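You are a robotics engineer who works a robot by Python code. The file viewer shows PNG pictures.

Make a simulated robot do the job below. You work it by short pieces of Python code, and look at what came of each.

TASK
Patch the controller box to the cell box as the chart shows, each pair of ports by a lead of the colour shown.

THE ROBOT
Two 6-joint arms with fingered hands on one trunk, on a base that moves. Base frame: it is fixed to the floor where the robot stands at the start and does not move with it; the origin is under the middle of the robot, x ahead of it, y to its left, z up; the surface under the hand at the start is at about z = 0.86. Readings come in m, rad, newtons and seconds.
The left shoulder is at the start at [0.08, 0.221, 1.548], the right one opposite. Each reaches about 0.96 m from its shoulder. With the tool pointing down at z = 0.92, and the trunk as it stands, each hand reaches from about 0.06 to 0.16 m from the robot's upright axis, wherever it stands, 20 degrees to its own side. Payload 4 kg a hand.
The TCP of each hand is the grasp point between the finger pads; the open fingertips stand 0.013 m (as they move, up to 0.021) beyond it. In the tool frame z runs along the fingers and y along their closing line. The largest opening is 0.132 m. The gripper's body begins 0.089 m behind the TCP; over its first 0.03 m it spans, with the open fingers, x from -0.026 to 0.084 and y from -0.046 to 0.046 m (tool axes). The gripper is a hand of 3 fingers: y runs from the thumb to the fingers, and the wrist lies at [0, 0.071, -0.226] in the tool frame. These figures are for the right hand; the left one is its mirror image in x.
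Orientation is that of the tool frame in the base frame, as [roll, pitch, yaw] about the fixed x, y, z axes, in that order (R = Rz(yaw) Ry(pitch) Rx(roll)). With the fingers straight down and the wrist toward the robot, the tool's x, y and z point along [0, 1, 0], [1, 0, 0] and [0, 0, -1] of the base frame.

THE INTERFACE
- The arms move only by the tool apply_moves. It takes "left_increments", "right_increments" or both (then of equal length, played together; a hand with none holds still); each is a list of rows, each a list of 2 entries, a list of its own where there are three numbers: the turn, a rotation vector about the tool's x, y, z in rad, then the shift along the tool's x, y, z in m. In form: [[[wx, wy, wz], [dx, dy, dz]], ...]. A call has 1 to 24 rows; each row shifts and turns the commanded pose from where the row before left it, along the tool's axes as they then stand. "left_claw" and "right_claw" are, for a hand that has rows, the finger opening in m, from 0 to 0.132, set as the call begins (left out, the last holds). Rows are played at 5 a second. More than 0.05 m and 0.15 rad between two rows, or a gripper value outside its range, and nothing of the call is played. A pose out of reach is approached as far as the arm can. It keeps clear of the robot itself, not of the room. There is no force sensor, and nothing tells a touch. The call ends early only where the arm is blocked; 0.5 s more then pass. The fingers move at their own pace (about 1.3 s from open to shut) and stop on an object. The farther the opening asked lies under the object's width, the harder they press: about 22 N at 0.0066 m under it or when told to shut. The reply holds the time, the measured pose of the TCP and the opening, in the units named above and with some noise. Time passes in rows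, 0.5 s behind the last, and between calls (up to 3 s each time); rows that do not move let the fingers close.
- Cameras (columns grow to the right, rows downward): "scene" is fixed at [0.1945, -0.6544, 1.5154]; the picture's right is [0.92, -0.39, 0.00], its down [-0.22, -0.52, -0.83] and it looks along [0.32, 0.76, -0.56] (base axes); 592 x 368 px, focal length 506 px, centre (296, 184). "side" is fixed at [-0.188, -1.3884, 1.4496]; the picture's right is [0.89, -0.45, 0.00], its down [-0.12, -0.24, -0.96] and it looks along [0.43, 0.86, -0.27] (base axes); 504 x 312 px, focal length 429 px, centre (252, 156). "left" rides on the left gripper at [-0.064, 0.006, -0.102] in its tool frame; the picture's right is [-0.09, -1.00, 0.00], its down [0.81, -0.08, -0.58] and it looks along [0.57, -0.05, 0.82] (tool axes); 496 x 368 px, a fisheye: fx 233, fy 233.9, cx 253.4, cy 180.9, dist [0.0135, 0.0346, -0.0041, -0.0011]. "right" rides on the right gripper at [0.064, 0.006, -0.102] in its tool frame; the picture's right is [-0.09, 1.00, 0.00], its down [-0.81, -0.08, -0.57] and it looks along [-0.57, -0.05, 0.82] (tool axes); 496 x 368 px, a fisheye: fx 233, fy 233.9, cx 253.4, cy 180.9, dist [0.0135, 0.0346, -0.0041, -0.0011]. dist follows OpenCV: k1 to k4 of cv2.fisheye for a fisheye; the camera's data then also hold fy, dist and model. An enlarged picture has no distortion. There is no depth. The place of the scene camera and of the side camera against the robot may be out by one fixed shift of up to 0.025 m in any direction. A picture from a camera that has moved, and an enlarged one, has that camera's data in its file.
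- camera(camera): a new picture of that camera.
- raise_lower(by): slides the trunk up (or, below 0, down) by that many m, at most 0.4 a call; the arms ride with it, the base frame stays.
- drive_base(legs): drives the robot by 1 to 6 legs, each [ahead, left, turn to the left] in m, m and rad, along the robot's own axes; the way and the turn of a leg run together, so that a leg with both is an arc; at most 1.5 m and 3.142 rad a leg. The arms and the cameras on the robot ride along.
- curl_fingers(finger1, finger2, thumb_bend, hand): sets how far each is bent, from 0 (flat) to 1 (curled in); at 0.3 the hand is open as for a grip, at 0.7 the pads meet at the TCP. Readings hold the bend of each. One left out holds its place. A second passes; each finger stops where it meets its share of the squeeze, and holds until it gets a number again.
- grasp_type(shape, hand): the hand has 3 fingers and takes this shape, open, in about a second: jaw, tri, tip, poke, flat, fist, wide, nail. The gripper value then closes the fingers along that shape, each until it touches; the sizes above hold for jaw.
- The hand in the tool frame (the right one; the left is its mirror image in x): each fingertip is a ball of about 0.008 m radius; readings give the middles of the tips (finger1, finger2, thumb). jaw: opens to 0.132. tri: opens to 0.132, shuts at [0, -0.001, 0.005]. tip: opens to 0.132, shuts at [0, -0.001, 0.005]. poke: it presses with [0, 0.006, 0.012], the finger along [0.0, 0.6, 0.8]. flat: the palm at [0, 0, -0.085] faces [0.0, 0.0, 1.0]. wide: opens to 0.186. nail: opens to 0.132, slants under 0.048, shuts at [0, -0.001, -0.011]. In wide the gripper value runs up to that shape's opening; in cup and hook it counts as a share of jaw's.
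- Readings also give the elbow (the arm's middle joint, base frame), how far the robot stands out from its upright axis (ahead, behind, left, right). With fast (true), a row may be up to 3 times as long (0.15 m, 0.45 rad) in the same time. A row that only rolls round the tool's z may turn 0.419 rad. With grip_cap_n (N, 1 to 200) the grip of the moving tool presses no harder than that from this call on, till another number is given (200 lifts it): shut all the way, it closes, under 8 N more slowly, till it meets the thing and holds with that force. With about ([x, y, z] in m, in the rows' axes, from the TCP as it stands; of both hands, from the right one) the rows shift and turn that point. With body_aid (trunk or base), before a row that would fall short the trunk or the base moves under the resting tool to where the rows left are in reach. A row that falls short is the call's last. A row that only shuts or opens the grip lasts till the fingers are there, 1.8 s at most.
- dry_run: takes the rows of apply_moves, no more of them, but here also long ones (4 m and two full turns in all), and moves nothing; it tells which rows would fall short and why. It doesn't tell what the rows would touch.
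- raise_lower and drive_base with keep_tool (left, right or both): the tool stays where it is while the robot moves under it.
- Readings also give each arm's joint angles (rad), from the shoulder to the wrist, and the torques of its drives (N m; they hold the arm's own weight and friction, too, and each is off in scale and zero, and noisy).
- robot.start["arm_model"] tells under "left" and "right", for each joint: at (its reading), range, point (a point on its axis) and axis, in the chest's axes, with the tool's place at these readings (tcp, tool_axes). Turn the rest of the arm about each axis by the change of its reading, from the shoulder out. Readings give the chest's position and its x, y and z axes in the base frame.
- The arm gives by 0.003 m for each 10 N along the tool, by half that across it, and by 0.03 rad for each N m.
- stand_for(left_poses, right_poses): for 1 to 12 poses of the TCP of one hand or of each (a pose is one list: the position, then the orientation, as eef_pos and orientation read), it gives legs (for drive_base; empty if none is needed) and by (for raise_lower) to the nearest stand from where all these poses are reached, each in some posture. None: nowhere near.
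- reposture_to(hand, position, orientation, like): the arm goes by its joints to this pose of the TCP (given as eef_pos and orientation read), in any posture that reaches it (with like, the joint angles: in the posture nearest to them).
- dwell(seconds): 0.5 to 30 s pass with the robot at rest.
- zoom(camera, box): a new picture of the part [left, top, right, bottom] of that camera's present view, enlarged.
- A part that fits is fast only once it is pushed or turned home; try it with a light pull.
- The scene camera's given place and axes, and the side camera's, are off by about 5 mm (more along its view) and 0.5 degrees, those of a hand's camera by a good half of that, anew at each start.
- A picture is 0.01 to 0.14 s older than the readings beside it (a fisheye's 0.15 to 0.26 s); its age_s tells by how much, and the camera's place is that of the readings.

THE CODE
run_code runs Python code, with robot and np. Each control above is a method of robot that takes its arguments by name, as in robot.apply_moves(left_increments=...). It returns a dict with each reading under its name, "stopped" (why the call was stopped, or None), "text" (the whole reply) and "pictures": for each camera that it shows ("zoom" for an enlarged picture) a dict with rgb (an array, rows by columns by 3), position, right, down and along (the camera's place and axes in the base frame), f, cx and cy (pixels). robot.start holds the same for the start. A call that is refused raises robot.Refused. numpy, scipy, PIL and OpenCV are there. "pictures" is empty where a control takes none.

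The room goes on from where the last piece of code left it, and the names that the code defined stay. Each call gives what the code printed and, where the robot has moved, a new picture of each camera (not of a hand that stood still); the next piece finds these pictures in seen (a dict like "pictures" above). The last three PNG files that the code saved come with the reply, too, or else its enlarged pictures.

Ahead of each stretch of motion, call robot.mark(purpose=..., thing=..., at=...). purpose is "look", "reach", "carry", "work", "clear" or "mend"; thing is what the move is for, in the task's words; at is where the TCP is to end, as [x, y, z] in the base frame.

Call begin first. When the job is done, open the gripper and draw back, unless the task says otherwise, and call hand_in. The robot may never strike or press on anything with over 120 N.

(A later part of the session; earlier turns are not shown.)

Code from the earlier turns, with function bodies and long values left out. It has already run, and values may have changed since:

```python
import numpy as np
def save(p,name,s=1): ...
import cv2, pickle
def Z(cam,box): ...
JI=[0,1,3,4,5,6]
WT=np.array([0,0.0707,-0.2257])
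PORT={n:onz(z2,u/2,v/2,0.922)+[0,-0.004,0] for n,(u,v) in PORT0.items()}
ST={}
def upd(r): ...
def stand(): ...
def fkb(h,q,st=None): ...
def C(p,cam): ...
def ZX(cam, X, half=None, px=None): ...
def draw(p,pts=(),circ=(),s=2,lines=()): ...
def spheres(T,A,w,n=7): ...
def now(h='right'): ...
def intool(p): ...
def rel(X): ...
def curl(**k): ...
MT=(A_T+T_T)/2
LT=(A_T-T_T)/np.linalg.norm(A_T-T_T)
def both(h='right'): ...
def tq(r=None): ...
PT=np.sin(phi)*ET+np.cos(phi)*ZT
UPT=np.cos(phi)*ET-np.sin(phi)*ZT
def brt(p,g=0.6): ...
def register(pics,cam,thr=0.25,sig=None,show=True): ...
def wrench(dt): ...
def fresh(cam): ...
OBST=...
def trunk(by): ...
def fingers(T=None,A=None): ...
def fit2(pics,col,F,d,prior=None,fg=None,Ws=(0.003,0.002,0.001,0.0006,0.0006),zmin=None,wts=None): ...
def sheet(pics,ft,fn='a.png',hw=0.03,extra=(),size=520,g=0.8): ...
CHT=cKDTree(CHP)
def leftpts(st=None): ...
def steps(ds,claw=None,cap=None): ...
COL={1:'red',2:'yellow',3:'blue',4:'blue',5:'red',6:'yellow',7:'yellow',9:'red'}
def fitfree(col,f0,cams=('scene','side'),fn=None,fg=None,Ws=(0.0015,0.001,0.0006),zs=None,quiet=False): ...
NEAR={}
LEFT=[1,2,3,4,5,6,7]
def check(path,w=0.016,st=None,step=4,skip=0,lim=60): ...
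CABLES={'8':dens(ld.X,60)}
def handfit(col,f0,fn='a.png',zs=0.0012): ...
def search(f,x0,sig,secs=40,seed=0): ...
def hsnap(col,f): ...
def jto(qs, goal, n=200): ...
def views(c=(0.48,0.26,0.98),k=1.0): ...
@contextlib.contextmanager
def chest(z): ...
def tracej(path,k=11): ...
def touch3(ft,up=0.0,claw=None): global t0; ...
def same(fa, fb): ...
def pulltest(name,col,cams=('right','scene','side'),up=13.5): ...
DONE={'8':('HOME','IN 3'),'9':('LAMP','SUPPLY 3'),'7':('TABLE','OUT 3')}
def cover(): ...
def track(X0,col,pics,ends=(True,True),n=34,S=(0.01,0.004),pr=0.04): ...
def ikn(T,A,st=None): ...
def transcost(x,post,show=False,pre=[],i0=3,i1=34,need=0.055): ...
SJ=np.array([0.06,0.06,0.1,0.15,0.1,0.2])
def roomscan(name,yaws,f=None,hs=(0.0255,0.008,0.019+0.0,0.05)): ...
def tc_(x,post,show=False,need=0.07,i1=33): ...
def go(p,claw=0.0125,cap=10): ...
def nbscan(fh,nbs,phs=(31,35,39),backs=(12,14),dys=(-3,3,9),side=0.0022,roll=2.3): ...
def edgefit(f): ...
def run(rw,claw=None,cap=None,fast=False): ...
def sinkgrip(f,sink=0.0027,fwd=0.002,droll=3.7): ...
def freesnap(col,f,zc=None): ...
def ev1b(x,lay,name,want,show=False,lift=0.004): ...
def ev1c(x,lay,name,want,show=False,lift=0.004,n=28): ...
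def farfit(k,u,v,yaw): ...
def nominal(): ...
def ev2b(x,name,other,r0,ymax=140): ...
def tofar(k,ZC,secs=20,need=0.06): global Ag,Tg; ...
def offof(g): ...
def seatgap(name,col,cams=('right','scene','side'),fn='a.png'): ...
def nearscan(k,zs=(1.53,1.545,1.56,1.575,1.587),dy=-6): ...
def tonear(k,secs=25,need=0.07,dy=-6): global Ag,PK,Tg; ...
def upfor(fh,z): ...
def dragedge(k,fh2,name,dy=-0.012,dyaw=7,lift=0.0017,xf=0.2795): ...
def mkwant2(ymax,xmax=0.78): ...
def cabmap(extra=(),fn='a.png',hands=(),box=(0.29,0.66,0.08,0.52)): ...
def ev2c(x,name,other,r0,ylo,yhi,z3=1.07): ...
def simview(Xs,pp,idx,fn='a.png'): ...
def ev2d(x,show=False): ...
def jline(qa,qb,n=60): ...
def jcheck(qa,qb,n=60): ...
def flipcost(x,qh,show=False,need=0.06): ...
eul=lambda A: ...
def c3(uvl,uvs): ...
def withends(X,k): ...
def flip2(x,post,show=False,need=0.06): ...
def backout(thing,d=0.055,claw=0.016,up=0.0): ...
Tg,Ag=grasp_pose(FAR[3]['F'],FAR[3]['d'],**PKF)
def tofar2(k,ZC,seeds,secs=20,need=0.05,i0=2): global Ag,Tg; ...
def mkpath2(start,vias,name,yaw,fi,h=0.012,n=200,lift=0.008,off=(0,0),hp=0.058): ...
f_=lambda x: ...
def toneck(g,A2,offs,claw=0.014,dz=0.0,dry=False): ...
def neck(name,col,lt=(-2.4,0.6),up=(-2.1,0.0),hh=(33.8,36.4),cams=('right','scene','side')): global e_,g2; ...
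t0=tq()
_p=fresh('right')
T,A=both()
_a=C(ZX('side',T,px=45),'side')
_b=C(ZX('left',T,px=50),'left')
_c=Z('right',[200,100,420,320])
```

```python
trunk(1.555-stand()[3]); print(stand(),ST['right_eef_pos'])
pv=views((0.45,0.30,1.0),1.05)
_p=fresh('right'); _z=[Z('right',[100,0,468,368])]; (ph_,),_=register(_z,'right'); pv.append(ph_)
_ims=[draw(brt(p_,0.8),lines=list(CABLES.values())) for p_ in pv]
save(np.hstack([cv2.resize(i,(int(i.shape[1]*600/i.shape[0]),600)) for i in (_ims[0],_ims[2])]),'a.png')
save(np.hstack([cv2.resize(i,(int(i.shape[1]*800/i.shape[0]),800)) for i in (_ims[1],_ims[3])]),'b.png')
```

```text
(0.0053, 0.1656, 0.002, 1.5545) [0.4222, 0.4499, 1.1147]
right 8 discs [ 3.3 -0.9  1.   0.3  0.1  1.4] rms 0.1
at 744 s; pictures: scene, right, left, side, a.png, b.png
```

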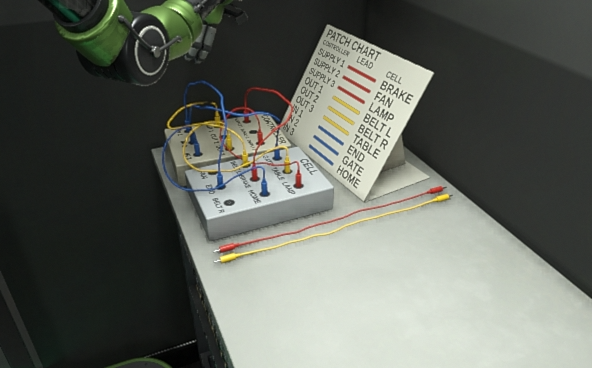

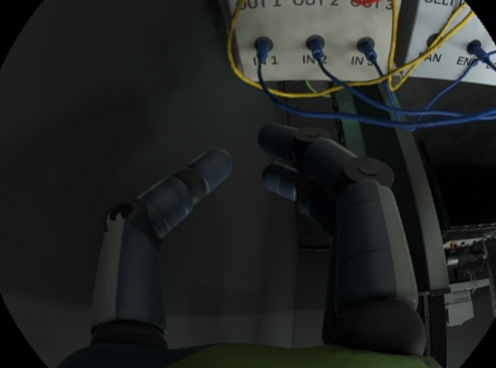

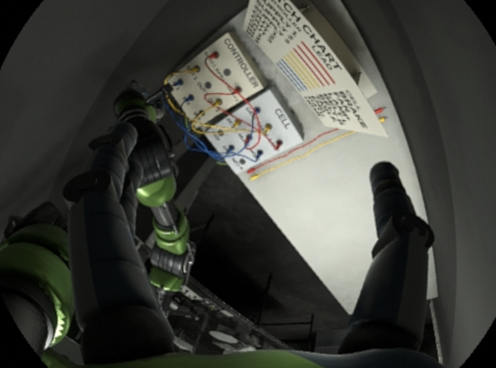

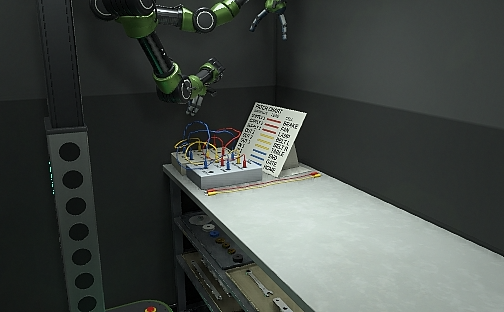

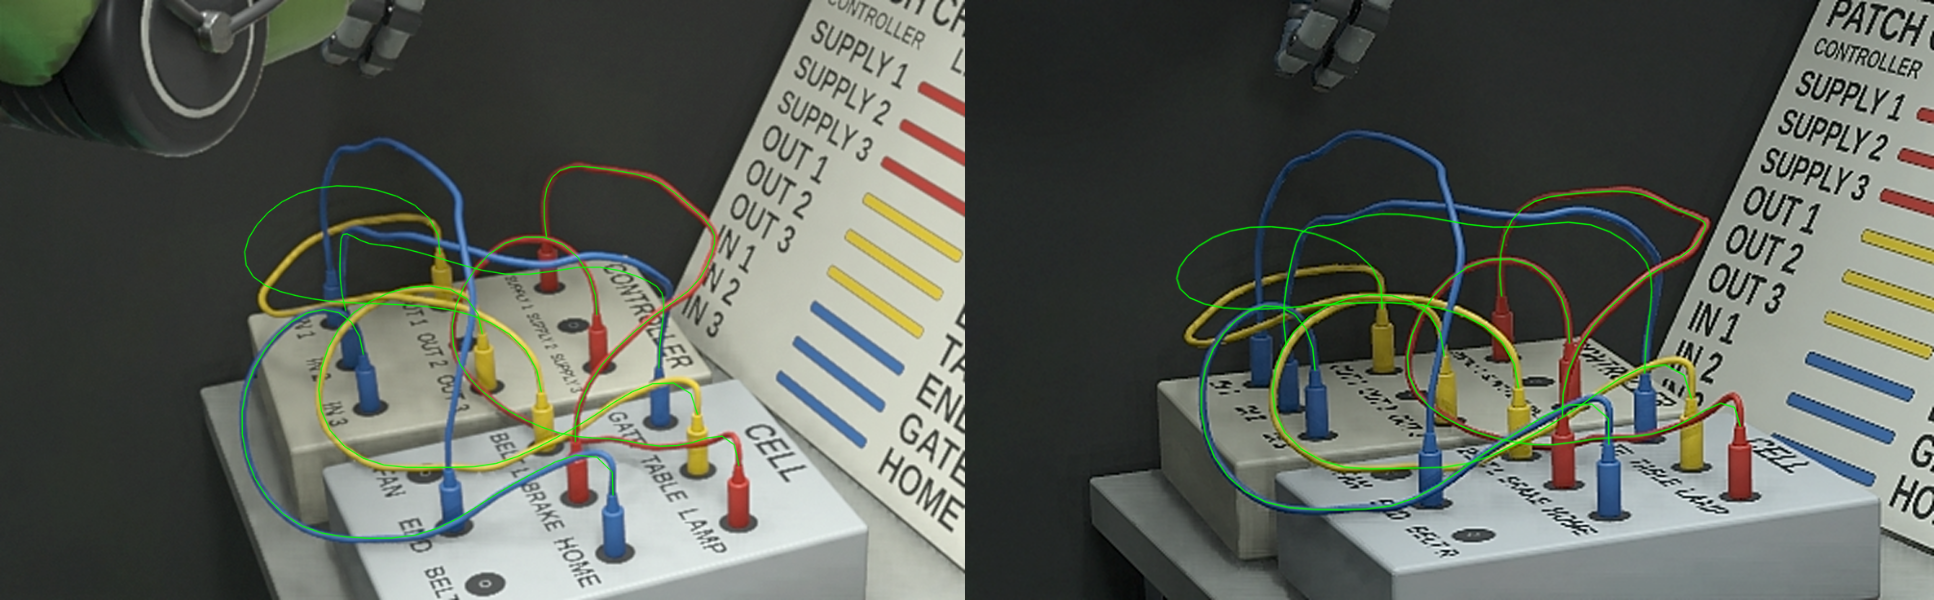

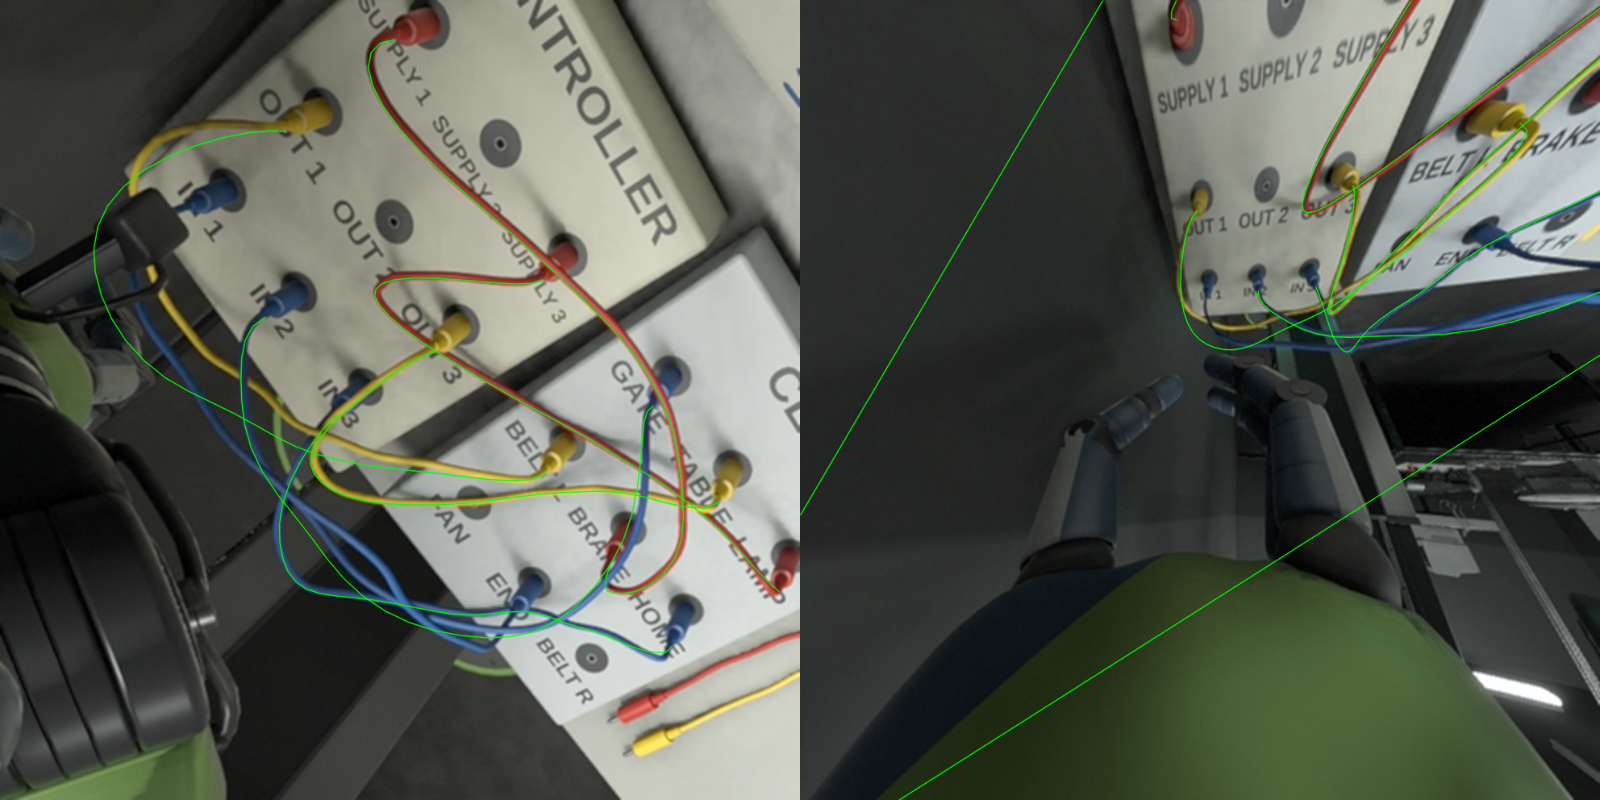

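```python
X3=c3([(515,615),(490,648),(440,632),(400,595),(360,545),(290,495),(220,420),(165,345),(135,290),(140,245),(180,210)],[(450,470),(452,410),(468,320),(463,240),(458,190),(425,160),(382,142),(338,150),(324,195),(327,240),(331,272)])
X6=c3([(548,468),(520,478),(430,465),(340,435),(270,390),(205,345),(155,275),(135,190),(165,135),(230,125),(285,125)],[(541,395),(525,345),(480,308),(420,297),(340,303),(275,310),(262,295),(290,250),(350,225),(425,217),(441,255)])
NEW={}
for k,X0 in (('3',X3),('6',X6),('4',CABLES['4']),('5',CABLES['5']),('7',CABLES['7']),('8',CABLES['8']),('9',CABLES['9'])):
    a,b=DONE[k]; X0=X0.copy(); X0[0]=PORT[a]+[0,0,0.038]; X0[-1]=PORT[b]+[0,0,0.038]
    NEW[k]=track(X0,COL[int(k)],pv[:3],S=(0.008,0.004,0.003))
_ims=[draw(brt(p_,0.8),lines=list(NEW.values())) for p_ in pv]
save(np.hstack([cv2.resize(i,(int(i.shape[1]*450/i.shape[0]),450)) for i in (_ims[0],_ims[1],_ims[2])]),'b.png')
CABLES.update(NEW); cover(); cabmap()
```

```text
8 {}
9 {'OUT 2': (20, 61)}
7 {'FAN': (4, 2)}
6 {}
5 {'SUPPLY 2': (20, 108)}
4 {'FAN': (21, 143)}
3 {}
at 744 s; pictures: b.png, a.png
```

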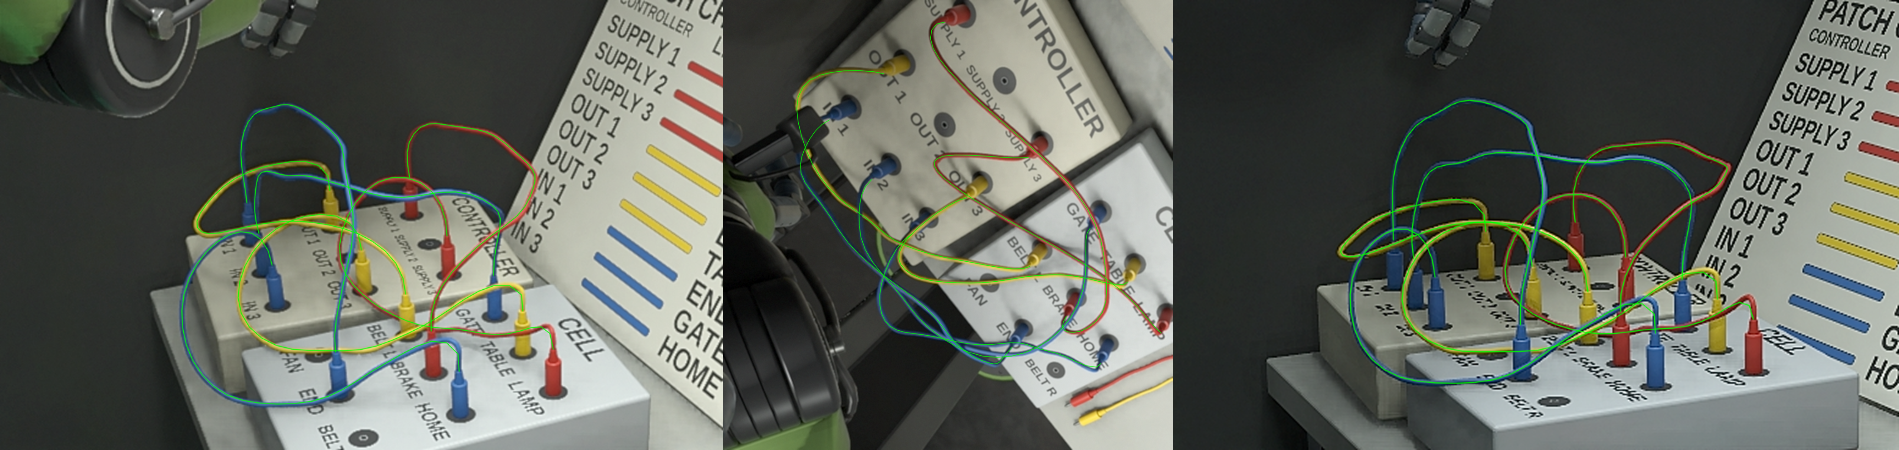

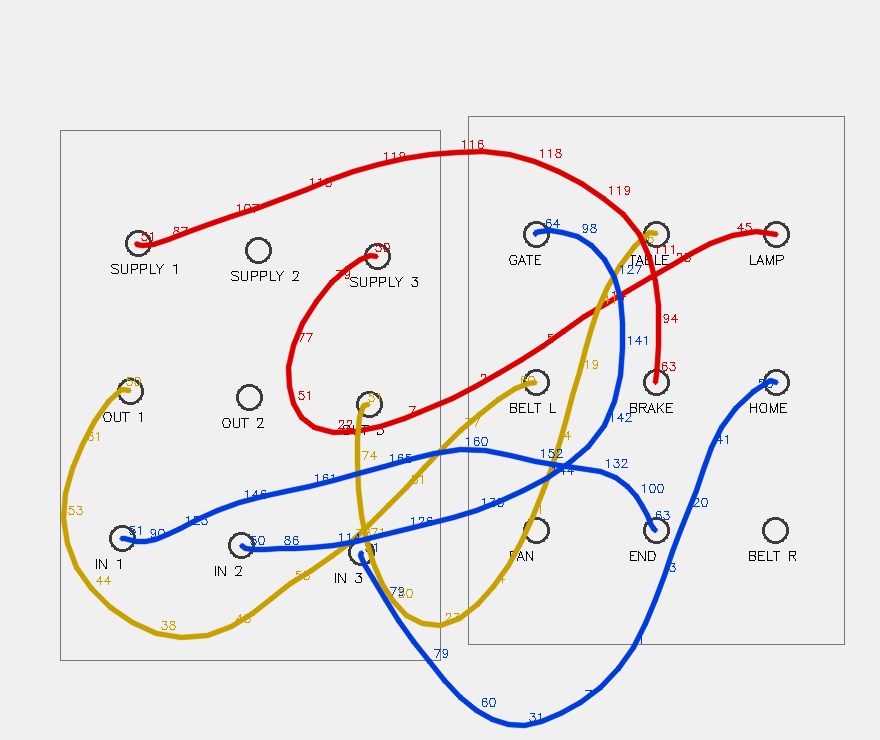

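```python
for k in (1,2):
    o=NEAR[k]; n=fitfree(COL[k],o,fn=None); print(k,((n['F']-o['F'])*1e3).round(1)); NEAR[k]=n
print(OBST['cell'])
nbscan(NEAR[2],[NEAR[1]],phs=(31,36,41),backs=(12,14),dys=(-9,-6,0))
p=tonear(2,secs=25,need=0.06)
```

```text
('scene', 'side') F [0.3516 0.0647 0.8674] yaw -179.5 dz 0.002 [(39, 59), (23, 59)]
1 [ 0.  0. -0.]
('scene', 'side') F [0.3449 0.0373 0.8666] yaw 179.8 dz -0.004 [(36, 60), (43, 60)]
2 [ 0.   0.1 -0.1]
([0.335, 0.095, 0.86], [0.61, 0.29, 0.921])
31 12 dy -9 nb -1.5 (A5) own 0.5 | dy -6 nb -1.8 (A5) own 0.6 | dy 0 nb -2.2 (A5) own 0.7
31 14 dy -9 nb -1.5 (A5) own 0.5 | dy -6 nb -1.7 (A5) own 0.6 | dy 0 nb -2.2 (A5) own 0.7
36 12 dy -9 nb -1.4 (A4) own 0.5 | dy -6 nb -1.6 (A5) own 0.6 | dy 0 nb -1.9 (A5) own 0.7
36 14 dy -9 nb -1.4 (A4) own 0.5 | dy -6 nb -1.6 (A5) own 0.6 | dy 0 nb -1.9 (A5) own 0.7
41 12 dy -9 nb -1.3 (A4) own 0.5 | dy -6 nb -1.5 (A4) own 0.6 | dy 0 nb -1.8 (A4) own 0.7
41 14 dy -9 nb -1.3 (A4) own 0.5 | dy -6 nb -1.5 (A4) own 0.6 | dy 0 nb -1.8 (A4) own 0.7
[-0.27  0.47  0.58 -0.37 -1.88 -1.88] [0.4005 0.0451 0.9113] [0.3596 0.0327 0.8938]
evals 1595 cost 65.3
len 0.77 rot 4.52 clear 0.032
0 [0.422 0.451 1.114] z [-0.39  0.17 -0.9 ] W [0.5  0.34 1.31]
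24 [0.494 0.388 1.08 ] z [-0.1   0.16 -0.98] W [0.54 0.29 1.29]
49 [0.559 0.36  1.065] z [ 0.18  0.32 -0.93] W [0.57 0.24 1.27]
74 [0.623 0.341 1.059] z [ 0.41  0.48 -0.77] W [0.59 0.2  1.25]
99 [0.668 0.296 1.028] z [ 0.49  0.55 -0.67] W [0.61 0.17 1.22]
124 [0.657 0.246 0.986] z [ 0.31  0.62 -0.72] W [0.62 0.15 1.2 ]
149 [0.523 0.135 0.917] z [-0.32  0.42 -0.85] W [0.6  0.11 1.14]
174 [0.404 0.047 0.912] z [-0.75  0.15 -0.65] W [0.56 0.08 1.08]
199 [0.36  0.033 0.894] z [-0.85  0.11 -0.52] W [0.54 0.07 1.04]
margin (0.1, 184, 5) body 0.27 dq 0.13 rows 34 qend [-0.27  0.47  0.58 -0.37 -1.88 -1.88] {'cell': (-10, 'T1', 148), 'table': (17, 'T0', 199), 'left': (16, 'T2', 0), 'face': (37, 'A0', 112), 'cab8': (5, 'B1', 156), 'cab9': (1, 'A2', 152), 'cab7': (2, 'B1', 144), 'cab5': (6, 'T2', 92), 'cab4': (24, 'cam', 132), 'cab3': (32, 'A0', 8)}
at 744 s; pictures: 3245_zoom.png, 3246_zoom.png, 3247_zoom.png
```

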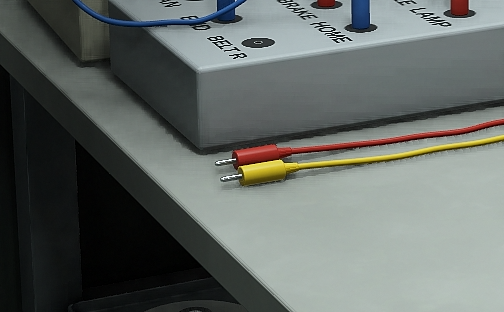

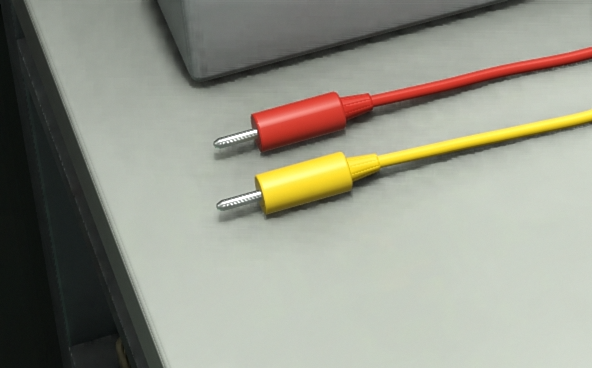

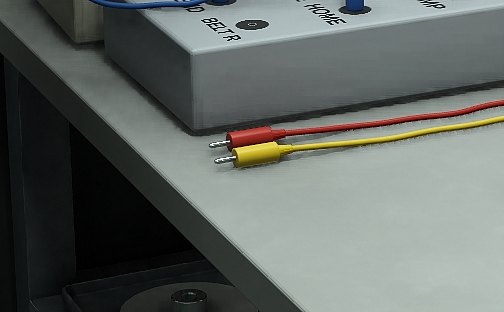

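```python
def clearq(path,i0=0,i1=None):
    c=9; X=np.concatenate(list(CABLES.values()))[::2]; LP=leftpts()
    for t,a in path[i0:i1]:
        P,R,N=spheres(t,a,0.016,3); W=t+a@WT; c=min(c,(CHT.query(P)[0]-R).min(),(np.linalg.norm(P[:,None]-X[None],axis=2).min(1)-R).min()+0.025,(P[:,2]-R).min()-0.86,0.915-(P[:,0]+R).max(),0.555-(P[:,1]+R).max(),np.linalg.norm(LP-W,axis=1).min()-0.13)
        for k in('cell','ctrl'):
            lo,hi=OBST[k]; c=min(c,(np.linalg.norm(np.maximum(np.maximum(np.array(lo)-P,P-hi),0),axis=1)-R).min()+0.02)
    return c
def tonear2(H,qp,x0,secs=25,need=0.06,i0=2,i1=32,seed=0):
    qh=ikn(*H); xt=search(lambda x:transcost(x,[qp,qh],need=need,i0=i0,i1=i1),x0,np.tile(SJ,len(x0)//6)*0.7,secs=secs,seed=seed); qs=transcost(xt,[qp,qh],show=True,i0=i0,i1=i1); p=jto(qs,H); tracej(p,9); print(check(p)); return p,xt
H=(Tg+[0,0,0.018],Ag); qh=ikn(*H); qa=np.array(ST['right_joint angles']); print(qa[JI].round(2),qh[JI].round(2))
qp=qh+np.array([0.03,-0.08,0,0.27,0,-0.03,0]); print(fkb('right',qp)[0])
x0=np.r_[-0.55,0.35,1.55,0.5,-1.45,1.2, -0.2,0.2,1.5,-0.1,-1.7,-0.9]
p,xt=tonear2(H,qp,x0,secs=40)
```

```text
[-0.76  0.57  1.26  0.81 -1.37  2.59] [-0.27  0.47  0.58 -0.37 -1.88 -1.88]
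[0.3938 0.0331 0.9058]
evals 2377 cost 47.2
len 0.72 rot 4.63 clear 0.060
0 [0.422 0.451 1.114] z [-0.39  0.17 -0.9 ] W [0.5  0.34 1.31]
24 [0.458 0.404 1.119] z [ 0.07  0.24 -0.97] W [0.47 0.29 1.32]
49 [0.507 0.377 1.131] z [ 0.4   0.44 -0.8 ] W [0.47 0.24 1.32]
74 [0.573 0.315 1.13 ] z [ 0.49  0.67 -0.55] W [0.52 0.16 1.3 ]
99 [0.577 0.196 1.087] z [ 0.22  0.79 -0.58] W [0.55 0.05 1.27]
124 [0.532 0.074 1.031] z [-0.13  0.66 -0.74] W [ 0.56 -0.02  1.25]
149 [0.487 0.036 0.975] z [-0.38  0.46 -0.8 ] W [ 0.57 -0.01  1.19]
174 [0.41  0.033 0.913] z [-0.7   0.2  -0.68] W [0.56 0.05 1.09]
199 [0.36  0.033 0.894] z [-0.85  0.11 -0.52] W [0.54 0.07 1.04]
margin (0.09, 160, 5) body 0.23 dq 0.17 rows 35 qend [-0.27  0.47  0.58 -0.37 -1.88 -1.88] {'cell': (11, 'A2', 199), 'table': (17, 'T0', 199), 'left': (16, 'T2', 0), 'leftarm': (53, 'fore', 20), 'cab8': (55, 'A2', 172), 'cab9': (39, 'fore', 199), 'cab5': (34, 'T0', 100), 'cab4': (44, 'T2', 88), 'cab3': (35, 'A0', 12)}
at 744 s; pictures: none, as the robot has not moved
```

```python
robot.mark(purpose='reach',thing='yellow lead: near plug',at=Tg.tolist())
go(p)
fh=handfit(COL[2],NEAR[2]); _nb=dict(NEAR[1]); _nb['F']=NEAR[1]['F']+(fh['F']-NEAR[2]['F'])*[1,1,0]; nbscan(fh,[_nb],phs=(31,),backs=(14,),dys=(-9,-6,-3))
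```

```text
24 rows fast True [0.3571, 0.0331, 0.8912] [0.3596 0.0327 0.8938] (0.0054, 0.1646, 0.002, 1.5549)
plug [0.3472 0.0383 0.8646] yaw -179.8 [(45, 57)] rel [ 12.73   1.54 -18.11]
31 14 dy -9 nb -1.8 (A5) own 0.2 | dy -6 nb -2.2 (A6) own 0.4 | dy -3 nb -2.4 (A5) own 0.5
at 750 s; pictures: scene, right, side, a.png
```

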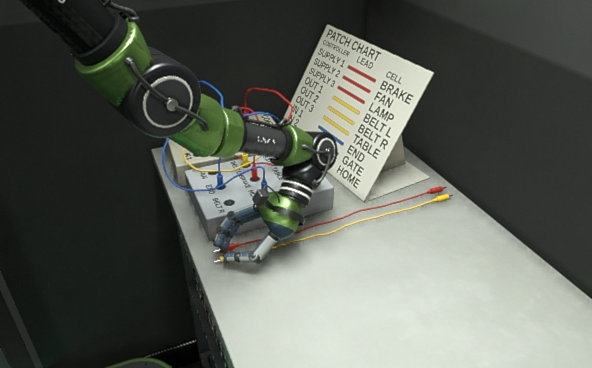

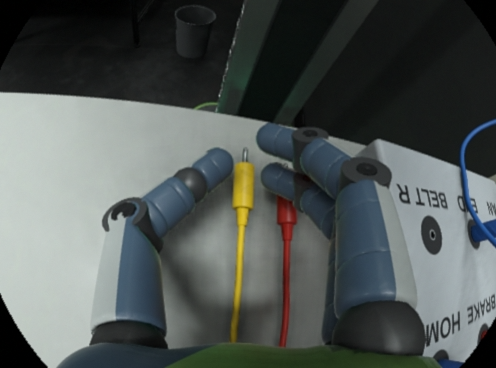

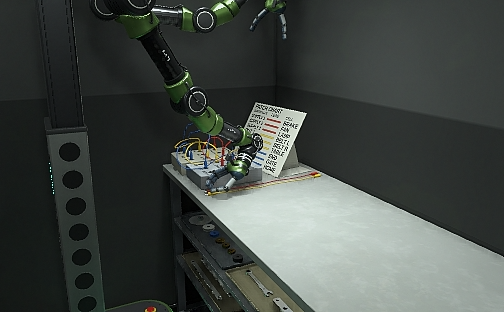

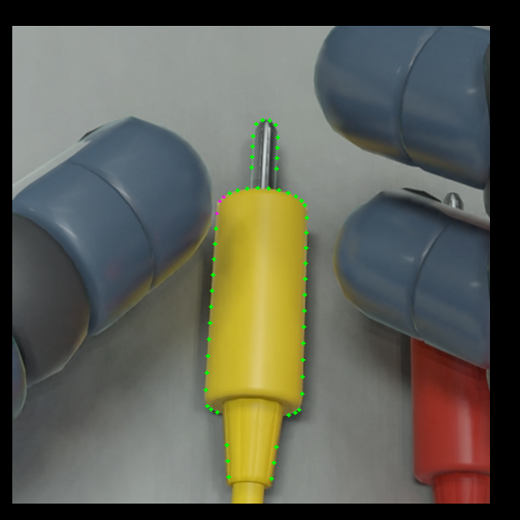

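```python
touch3(fh,up=upfor(fh,0.8757))
fh2=handfit(COL[2],fh)
```

```text
force [-0.9 -1.   3.2] z 0.8768 cmd 0.8757 tips [[-0.8, 15.8, 1.2], [0.0, -16.3, -1.1]]
plug [0.3466 0.0361 0.8645] yaw -179.6 [(43, 52)] rel [14.96  0.08 -2.4 ]
at 751 s; pictures: scene, right, side, a.png
```

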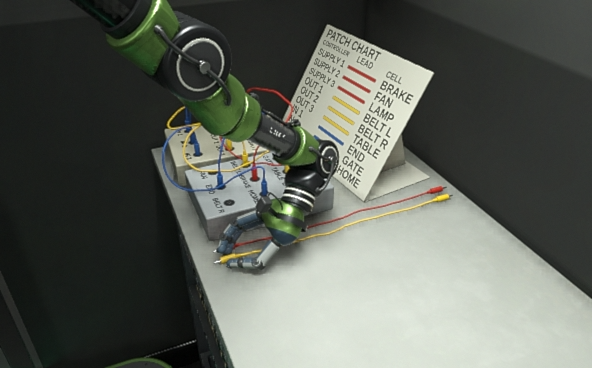

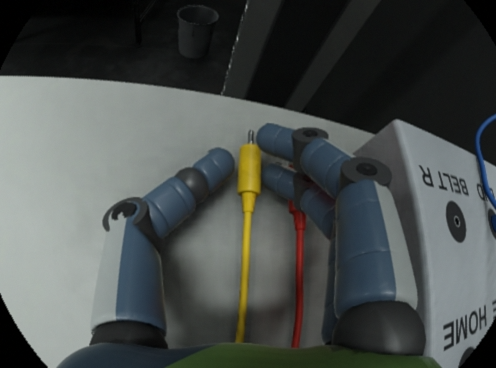

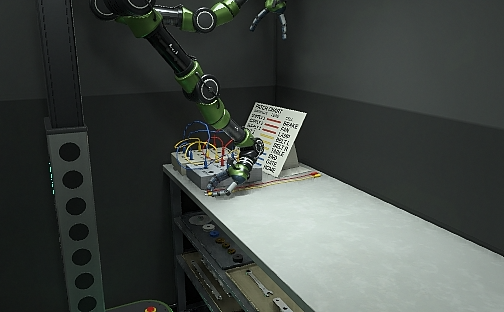

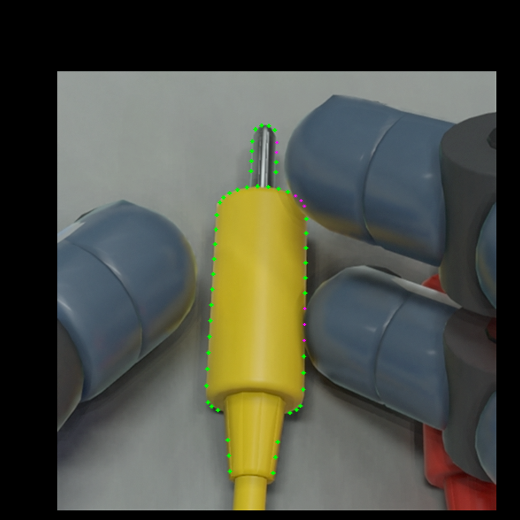

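```python
curl(finger2=0.705,thumb_bend=0.695)
tn,an=now(); f1=hsnap(COL[2],dict(F=an.T@(fh2['F']-tn),d=an.T@fh2['d'])); print(wrench(tq()-t0).round(1),ST['right_eef_pos'],stand()); sheet([intool(f1['pics'][0])],f1,'a.png')
```

```text
bend [0.66, 0.68, 0.66] tips rel [[10.06, 4.94, 19.92], [0.52, 13.72, -1.31], [-1.03, -14.64, 1.08]] w 0.0152
t 752.4 F [14.2 -3.1 -2.5] lat/up [-6.4  2.4] off [1. 3.] [(37, 47)] [0.66, 0.68, 0.66] [[0.5, 13.7, -1.3], [-1.0, -14.6, 1.1]]
[-1.   1.2  4. ] [0.3621, 0.0323, 0.877] (0.0049, 0.1658, 0.002, 1.5542)
at 752 s; pictures: scene, side, a.png
```

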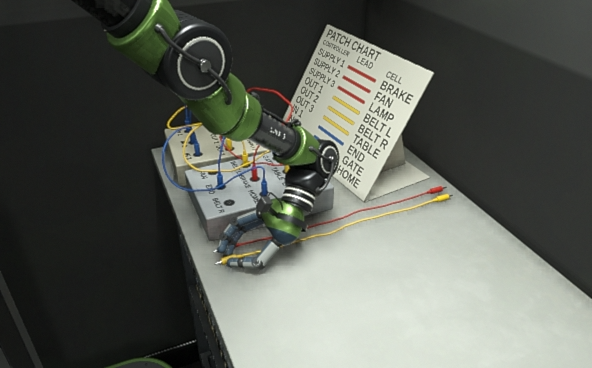

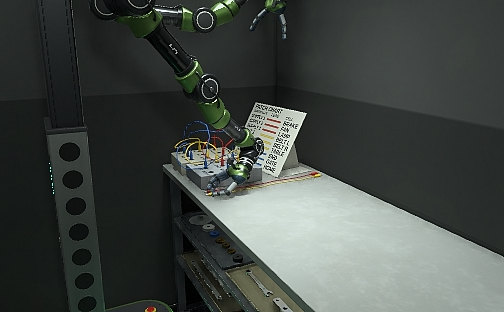

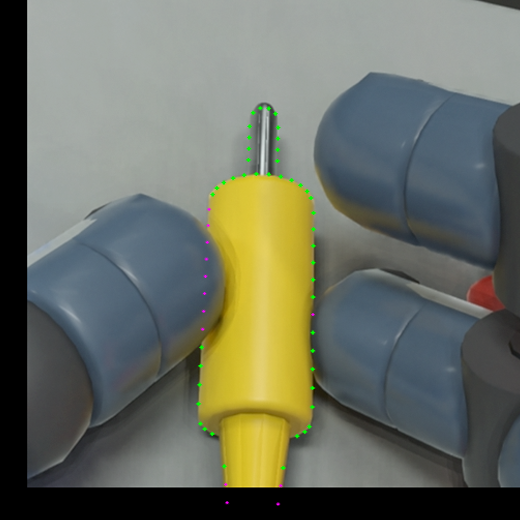

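```python
robot.mark(purpose='carry',thing='yellow lead: near plug to BELT R',at=(PORT['BELT R']+[0,0,0.04]).tolist())
steps([(0,0,1.1),(0,0,0)]); print(wrench(tq()-t0).round(1),ST['right_eef_pos'])
f1b=hsnap(COL[2],f1); same(f1,f1b); sheet([intool(f1b['pics'][0])],f1b,'a.png')
```

```text
[0.1 0.7 3.1] [0.3624, 0.0328, 0.8777]
t 753.5 F [15.  -2.7 -3.3] lat/up [-4.6  4.7] off [-0.7  3.9] [(36, 43)] [0.66, 0.69, 0.67] [[-1.0, 11.4, -0.9], [0.1, -15.8, -0.3]]
moved in view: face [ 0.2 -0.1] tail [-0.9 -0. ]
at 754 s; pictures: scene, side, a.png
```

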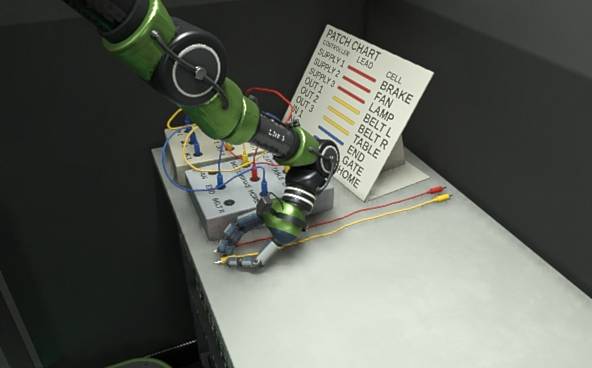

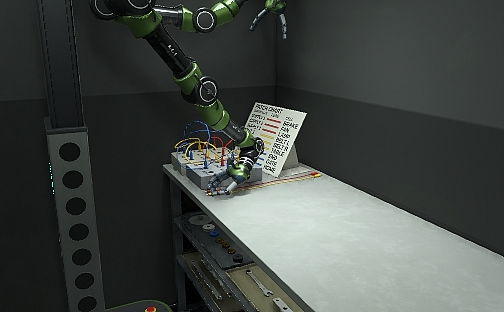

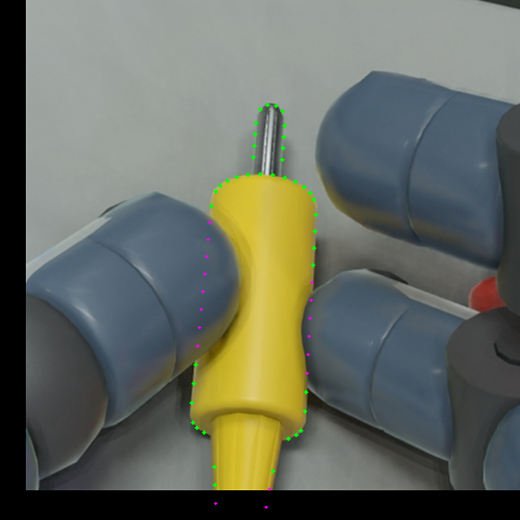

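```python
f1=f1b; tn,an=now(); fh2=dict(F=tn+an@f1['F'],d=an@f1['d'])
f2=dragedge(2,fh2,'BELT R',lift=0.0003,dy=-0.014,xf=0.2800)
```

```text
end                    F [-0.34  0.24  0.89  2.72  1.94  1.17] m0.06 b0.22  N [-0.34  0.24  0.89 -0.42 -1.94 -1.97] m0.06 b0.22
7
t 756.1 F [13.4 -0.1 -8.2] lat/up [-2.4 -7.2] off [-6.1  3.4] [(27, 30)] [0.66, 0.71, 0.67] [[-2.4, 7.4, -2.5], [1.9, -18.7, -3.5]]
moved in view: face [0.8 4.3] tail [1.6 1.4]
[2.8 1.2 3.3] [0.2933, 0.0197, 0.879]
[305.4 302.6 311.2 308.6 306.2 303.8 303.8 311.  305.8 310.8 309.2 309.6 308.4 304.2 303.  302.6 303.  307.2 306.4 303.8] [ 0.  0. 22. 21. 21. 21. 22.  3.  2.  3.  3.  3.  4.  4.  7.  7.  6.  3.  4.  4.]
[0.2801 0.0203 0.8613]
at 757 s; pictures: scene, right, side, a.png
```

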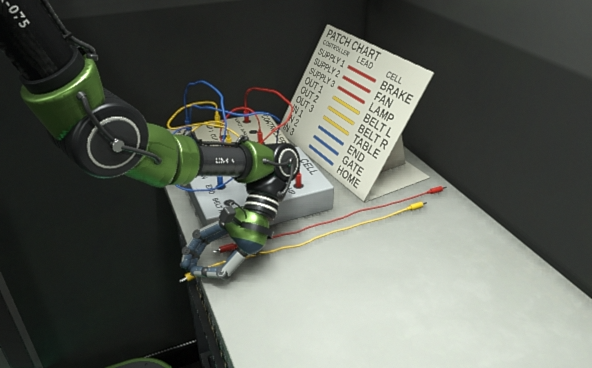

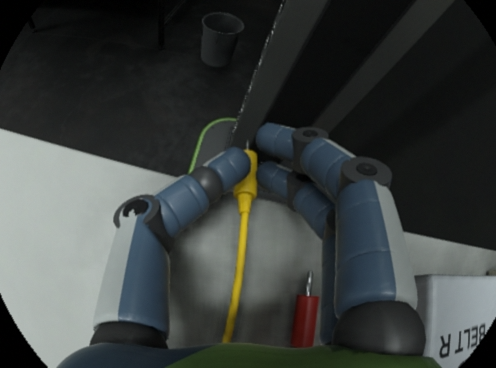

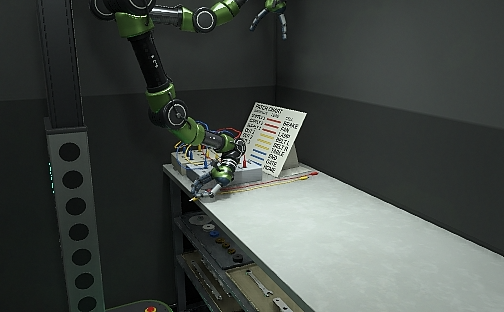

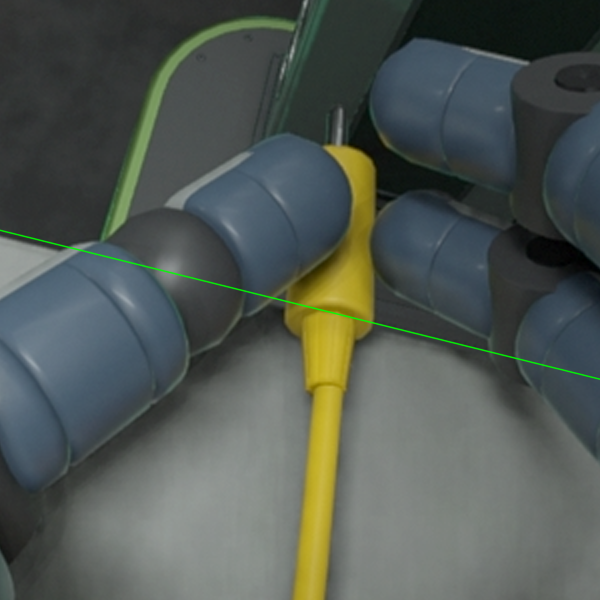

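```python
r_=robot.camera(camera='right'); print({k:r_[k] for k in r_ if k in('right_bend','right_fingertips','right_eef_pos','right_gripper_width')})
upd(r_); print(rel(ST['right_fingertips']).round(1),wrench(tq()-t0).round(1))
tn,an=now(); _c=tn+an@MT
_pc=[C(ZX('right',_c,px=45),'right'),C(ZX('scene',_c),'scene'),C(ZX('side',_c),'side')]
save(np.hstack([cv2.resize(brt(x_,0.8)['rgb'],(int(x_['rgb'].shape[1]*450/x_['rgb'].shape[0]),450)) for x_ in _pc]),'a.png')
```

```text
{}
[[ 10.1   4.9  19.9]
 [ -2.4   7.4  -2.5]
 [  1.9 -18.7  -3.5]] [2.8 1.2 3.3]
at 757 s; pictures: a.png
```

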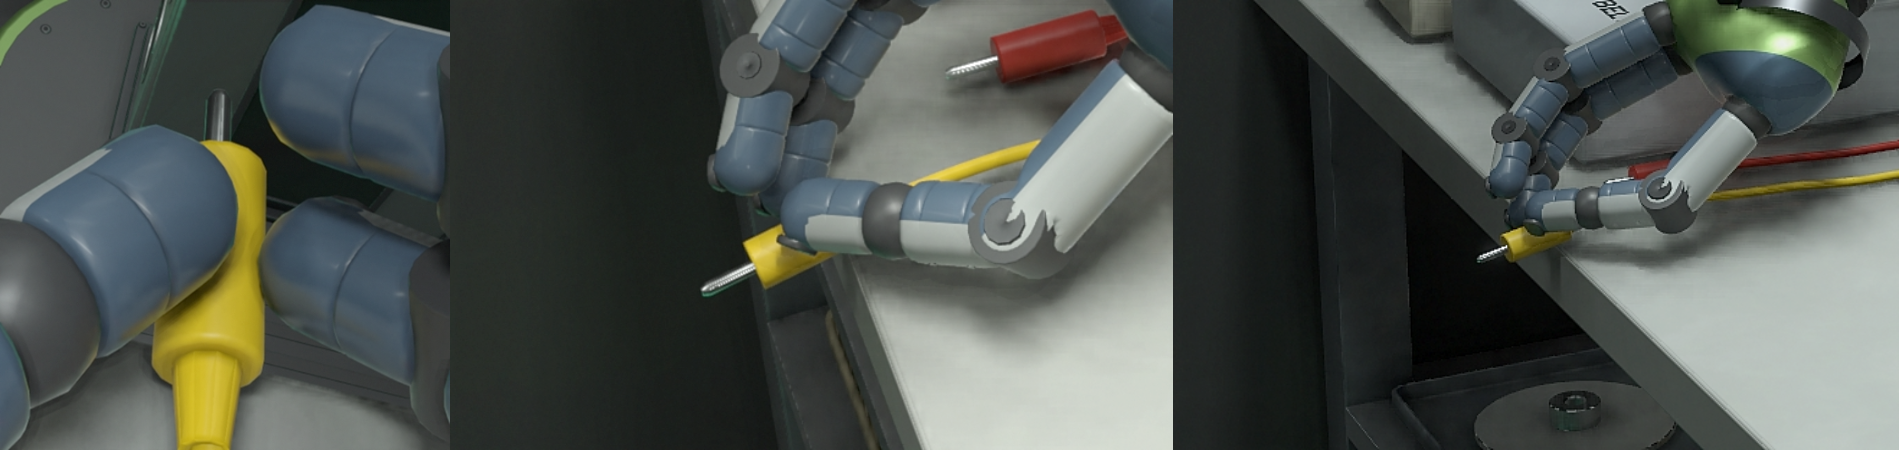

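```python
robot.camera(camera='right'); tn,an=now(); Fw,dw=tn+an@f2['F'],an@f2['d']; print(Fw,dw)
_pc=[C(ZX('right',Fw-0.012*dw,px=50),'right')]
_fg=fingers(tn,an)
fe=fit2(_pc,'yellow',Fw,dw,lambda F,d:[(F[2]-0.025*d[2]-0.8654)/0.0005,(d[2]+0.15)/0.1],_fg,(0.004,0.003,0.002,0.001,0.0006)); print('hand',fe['F'],fe['d'],fe['inl'])
_pf=[C(ZX(c_,Fw-0.012*dw),c_) for c_ in('scene','side')]
fs=fit2(_pf,'yellow',Fw+[-0.002,0,0],dw,None,_fg,(0.004,0.003,0.002,0.001,0.0006)); print('fixed',fs['F'],fs['d'],fs['inl'])
sheet(_pc,fe,'a.png'); sheet(_pf,fs,'b.png'); print('pinch',tn+an@MT)
```

```text
[0.2801 0.0203 0.8613] [-0.9701 -0.0691 -0.2328]
hand [0.2795 0.0205 0.8606] [-0.9771 -0.0736 -0.1997] [(29, 34)]
fixed [0.277  0.0201 0.8629] [-0.9737 -0.0677 -0.2177] [(21, 32), (24, 34)]
pinch [0.2924 0.021  0.8709]
at 757 s; pictures: a.png, b.png
```

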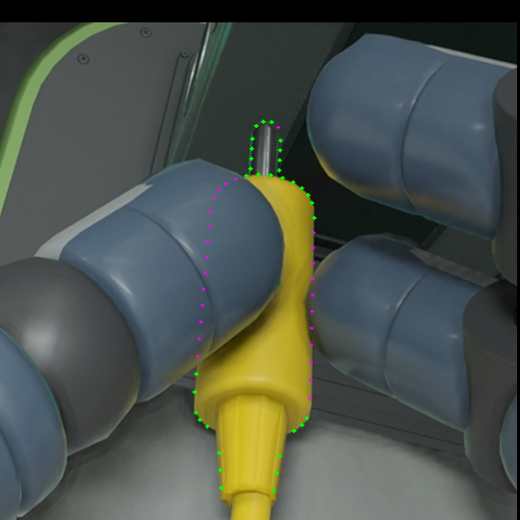

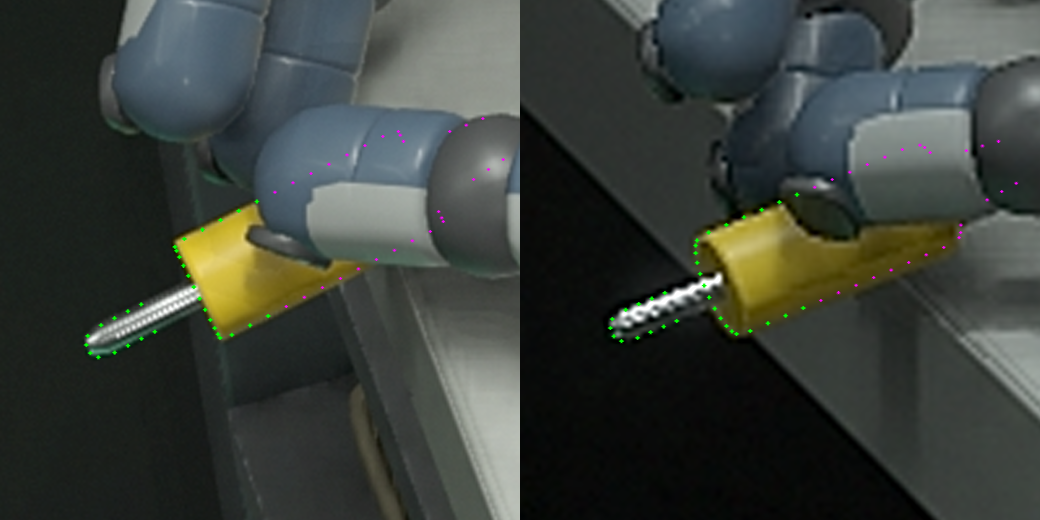

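```python
f2=dict(F=an.T@(fe['F']-tn),d=an.T@fe['d'])
_f=dict(f2); _f['F']=f2['F']+LT*0   # lateral centring from the picture
run([[[0,0,0],[0,0,0]],[[0,0,0],[0,0,0]]]+sinkgrip(_f,sink=0.0066,fwd=0.0015,droll=6),claw=0.0125,cap=10)
print(wrench(tq()-t0).round(1))
tn,an=now(); f3=freesnap(COL[2],dict(F=an.T@(fe['F']+[0,0,0.0015]-tn),d=an.T@(fe['d']+[0,0,0.05])))
```

```text
sunk                   F [-0.37  0.27  0.81  2.68  1.95  1.26] m0.06 b0.23  N [-0.37  0.27  0.81 -0.46 -1.95 -1.88] m0.06 b0.23
lat 0.8
[2.6 0.4 2.7]
F [0.2801 0.0208 0.8643] dz -0.087 [(46, 57)] back 12.3 off [0.6 0.3] [[-0.0, 16.4, 1.1], [0.1, -15.7, -0.6]]
at 759 s; pictures: scene, right, side, a.png
```

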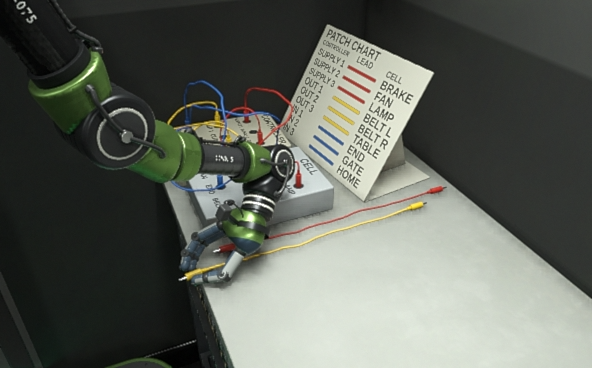

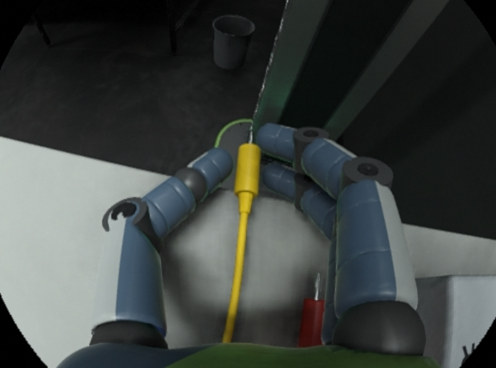

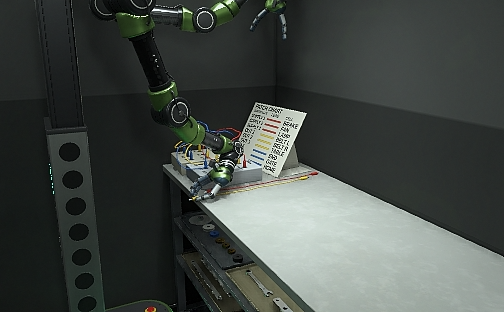

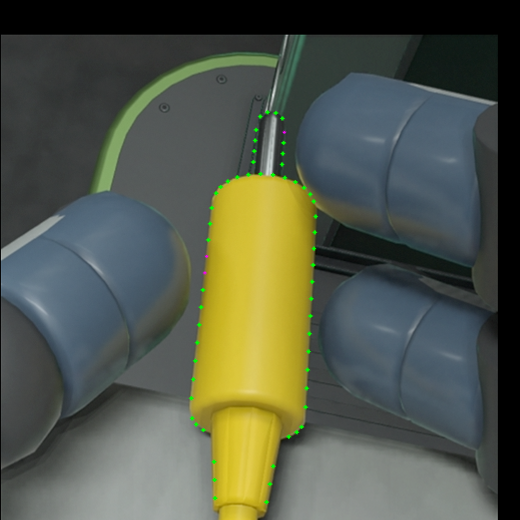

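```python
curl(finger2=0.705,thumb_bend=0.695)
f4=hsnap(COL[2],f3); print(wrench(tq()-t0).round(1))
farfit(2,422,204,3)
fi=dict(F=f4['F'],d=f4['d']); start=both()
print('BELT R'); roomscan('BELT R',range(-10,50,10),fi)
_ff=dict(F=MT+0.016*PT-0.003*UPT,d=(PT+0.08*UPT)/np.linalg.norm(PT+0.08*UPT))
for z in (1.42,1.46):
    with chest(z): print('OUT 2',z); roomscan('OUT 2',range(120,200,10),_ff)
```

```text
bend [0.66, 0.66, 0.7] tips rel [[10.06, 4.94, 19.92], [1.62, 14.32, -0.8], [1.58, -10.96, 2.06]] w 0.0124
t 759.8 F [13.2 -0.1  0.4] lat/up [-3.8 -0.4] off [1.  0.1] [(32, 37)] [0.66, 0.66, 0.7] [[1.6, 14.3, -0.8], [1.6, -11.0, 2.1]]
[2.8 1.  2.7]
('scene', 'side') F [0.7857 0.036  0.8664] yaw 2.8 dz -0.010 [(52, 60), (54, 60)]
BELT R
-10 m0.18 {}
0 m0.33 {}
10 m0.50 {}
20 m0.56 {}
30 m0.54 {}
40 m0.52 {}
OUT 2 1.42
120 m0.03 {'9': (-7, 'A0'), '7': (-9, 'A2'), '5': (11, 'cam'), '4': (14, 'wrist'), 'plug': (-8, 'B1')}
130 m0.20 {'9': (-8, 'A0'), '7': (-9, 'A1'), '5': (-4, 'cam'), 'plug': (1, 'B1')}
140 m0.36 {'9': (-8, 'A0'), '7': (-2, 'A1'), '5': (-11, 'cam'), 'plug': (4, 'A1')}
150 m0.51 {'9': (-6, 'A0'), '7': (5, 'A1'), '5': (-4, 'cam'), 'plug': (6, 'A1')}
160 m0.44 {'9': (-10, 'B2'), '7': (13, 'A1'), '5': (-10, 'ball'), 'plug': (11, 'A1')}
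170 m0.31 {'9': (-9, 'B2'), '5': (-13, 'ball')}
180 m-9.00 {'9': (-11, 'A2'), '5': (-13, 'ball')}
190 m-9.00 {'9': (-10, 'A2'), '5': (-11, 'ball'), 'plug': (14, 'T1')}
OUT 2 1.46
120 m0.10 {'9': (-7, 'A0'), '7': (-9, 'A2'), '5': (11, 'cam'), '4': (14, 'wrist'), 'plug': (-8, 'B1')}
130 m0.28 {'9': (-8, 'A0'), '7': (-9, 'A1'), '5': (-4, 'cam'), 'plug': (1, 'B1')}
140 m0.44 {'9': (-8, 'A0'), '7': (-2, 'A1'), '5': (-11, 'cam'), 'plug': (4, 'A1')}
150 m0.59 {'9': (-6, 'A0'), '7': (5, 'A1'), '5': (-4, 'cam'), 'plug': (6, 'A1')}
160 m0.37 {'9': (-10, 'B2'), '7': (13, 'A1'), '5': (-10, 'ball'), 'plug': (11, 'A1')}
170 m-0.06 {'9': (-9, 'B2'), '5': (-13, 'ball')}
180 m-9.00 {'9': (-11, 'A2'), '5': (-13, 'ball')}
190 m-9.00 {'9': (-10, 'A2'), '5': (-11, 'ball'), 'plug': (14, 'T1')}
at 760 s; pictures: scene, side, a.png
```

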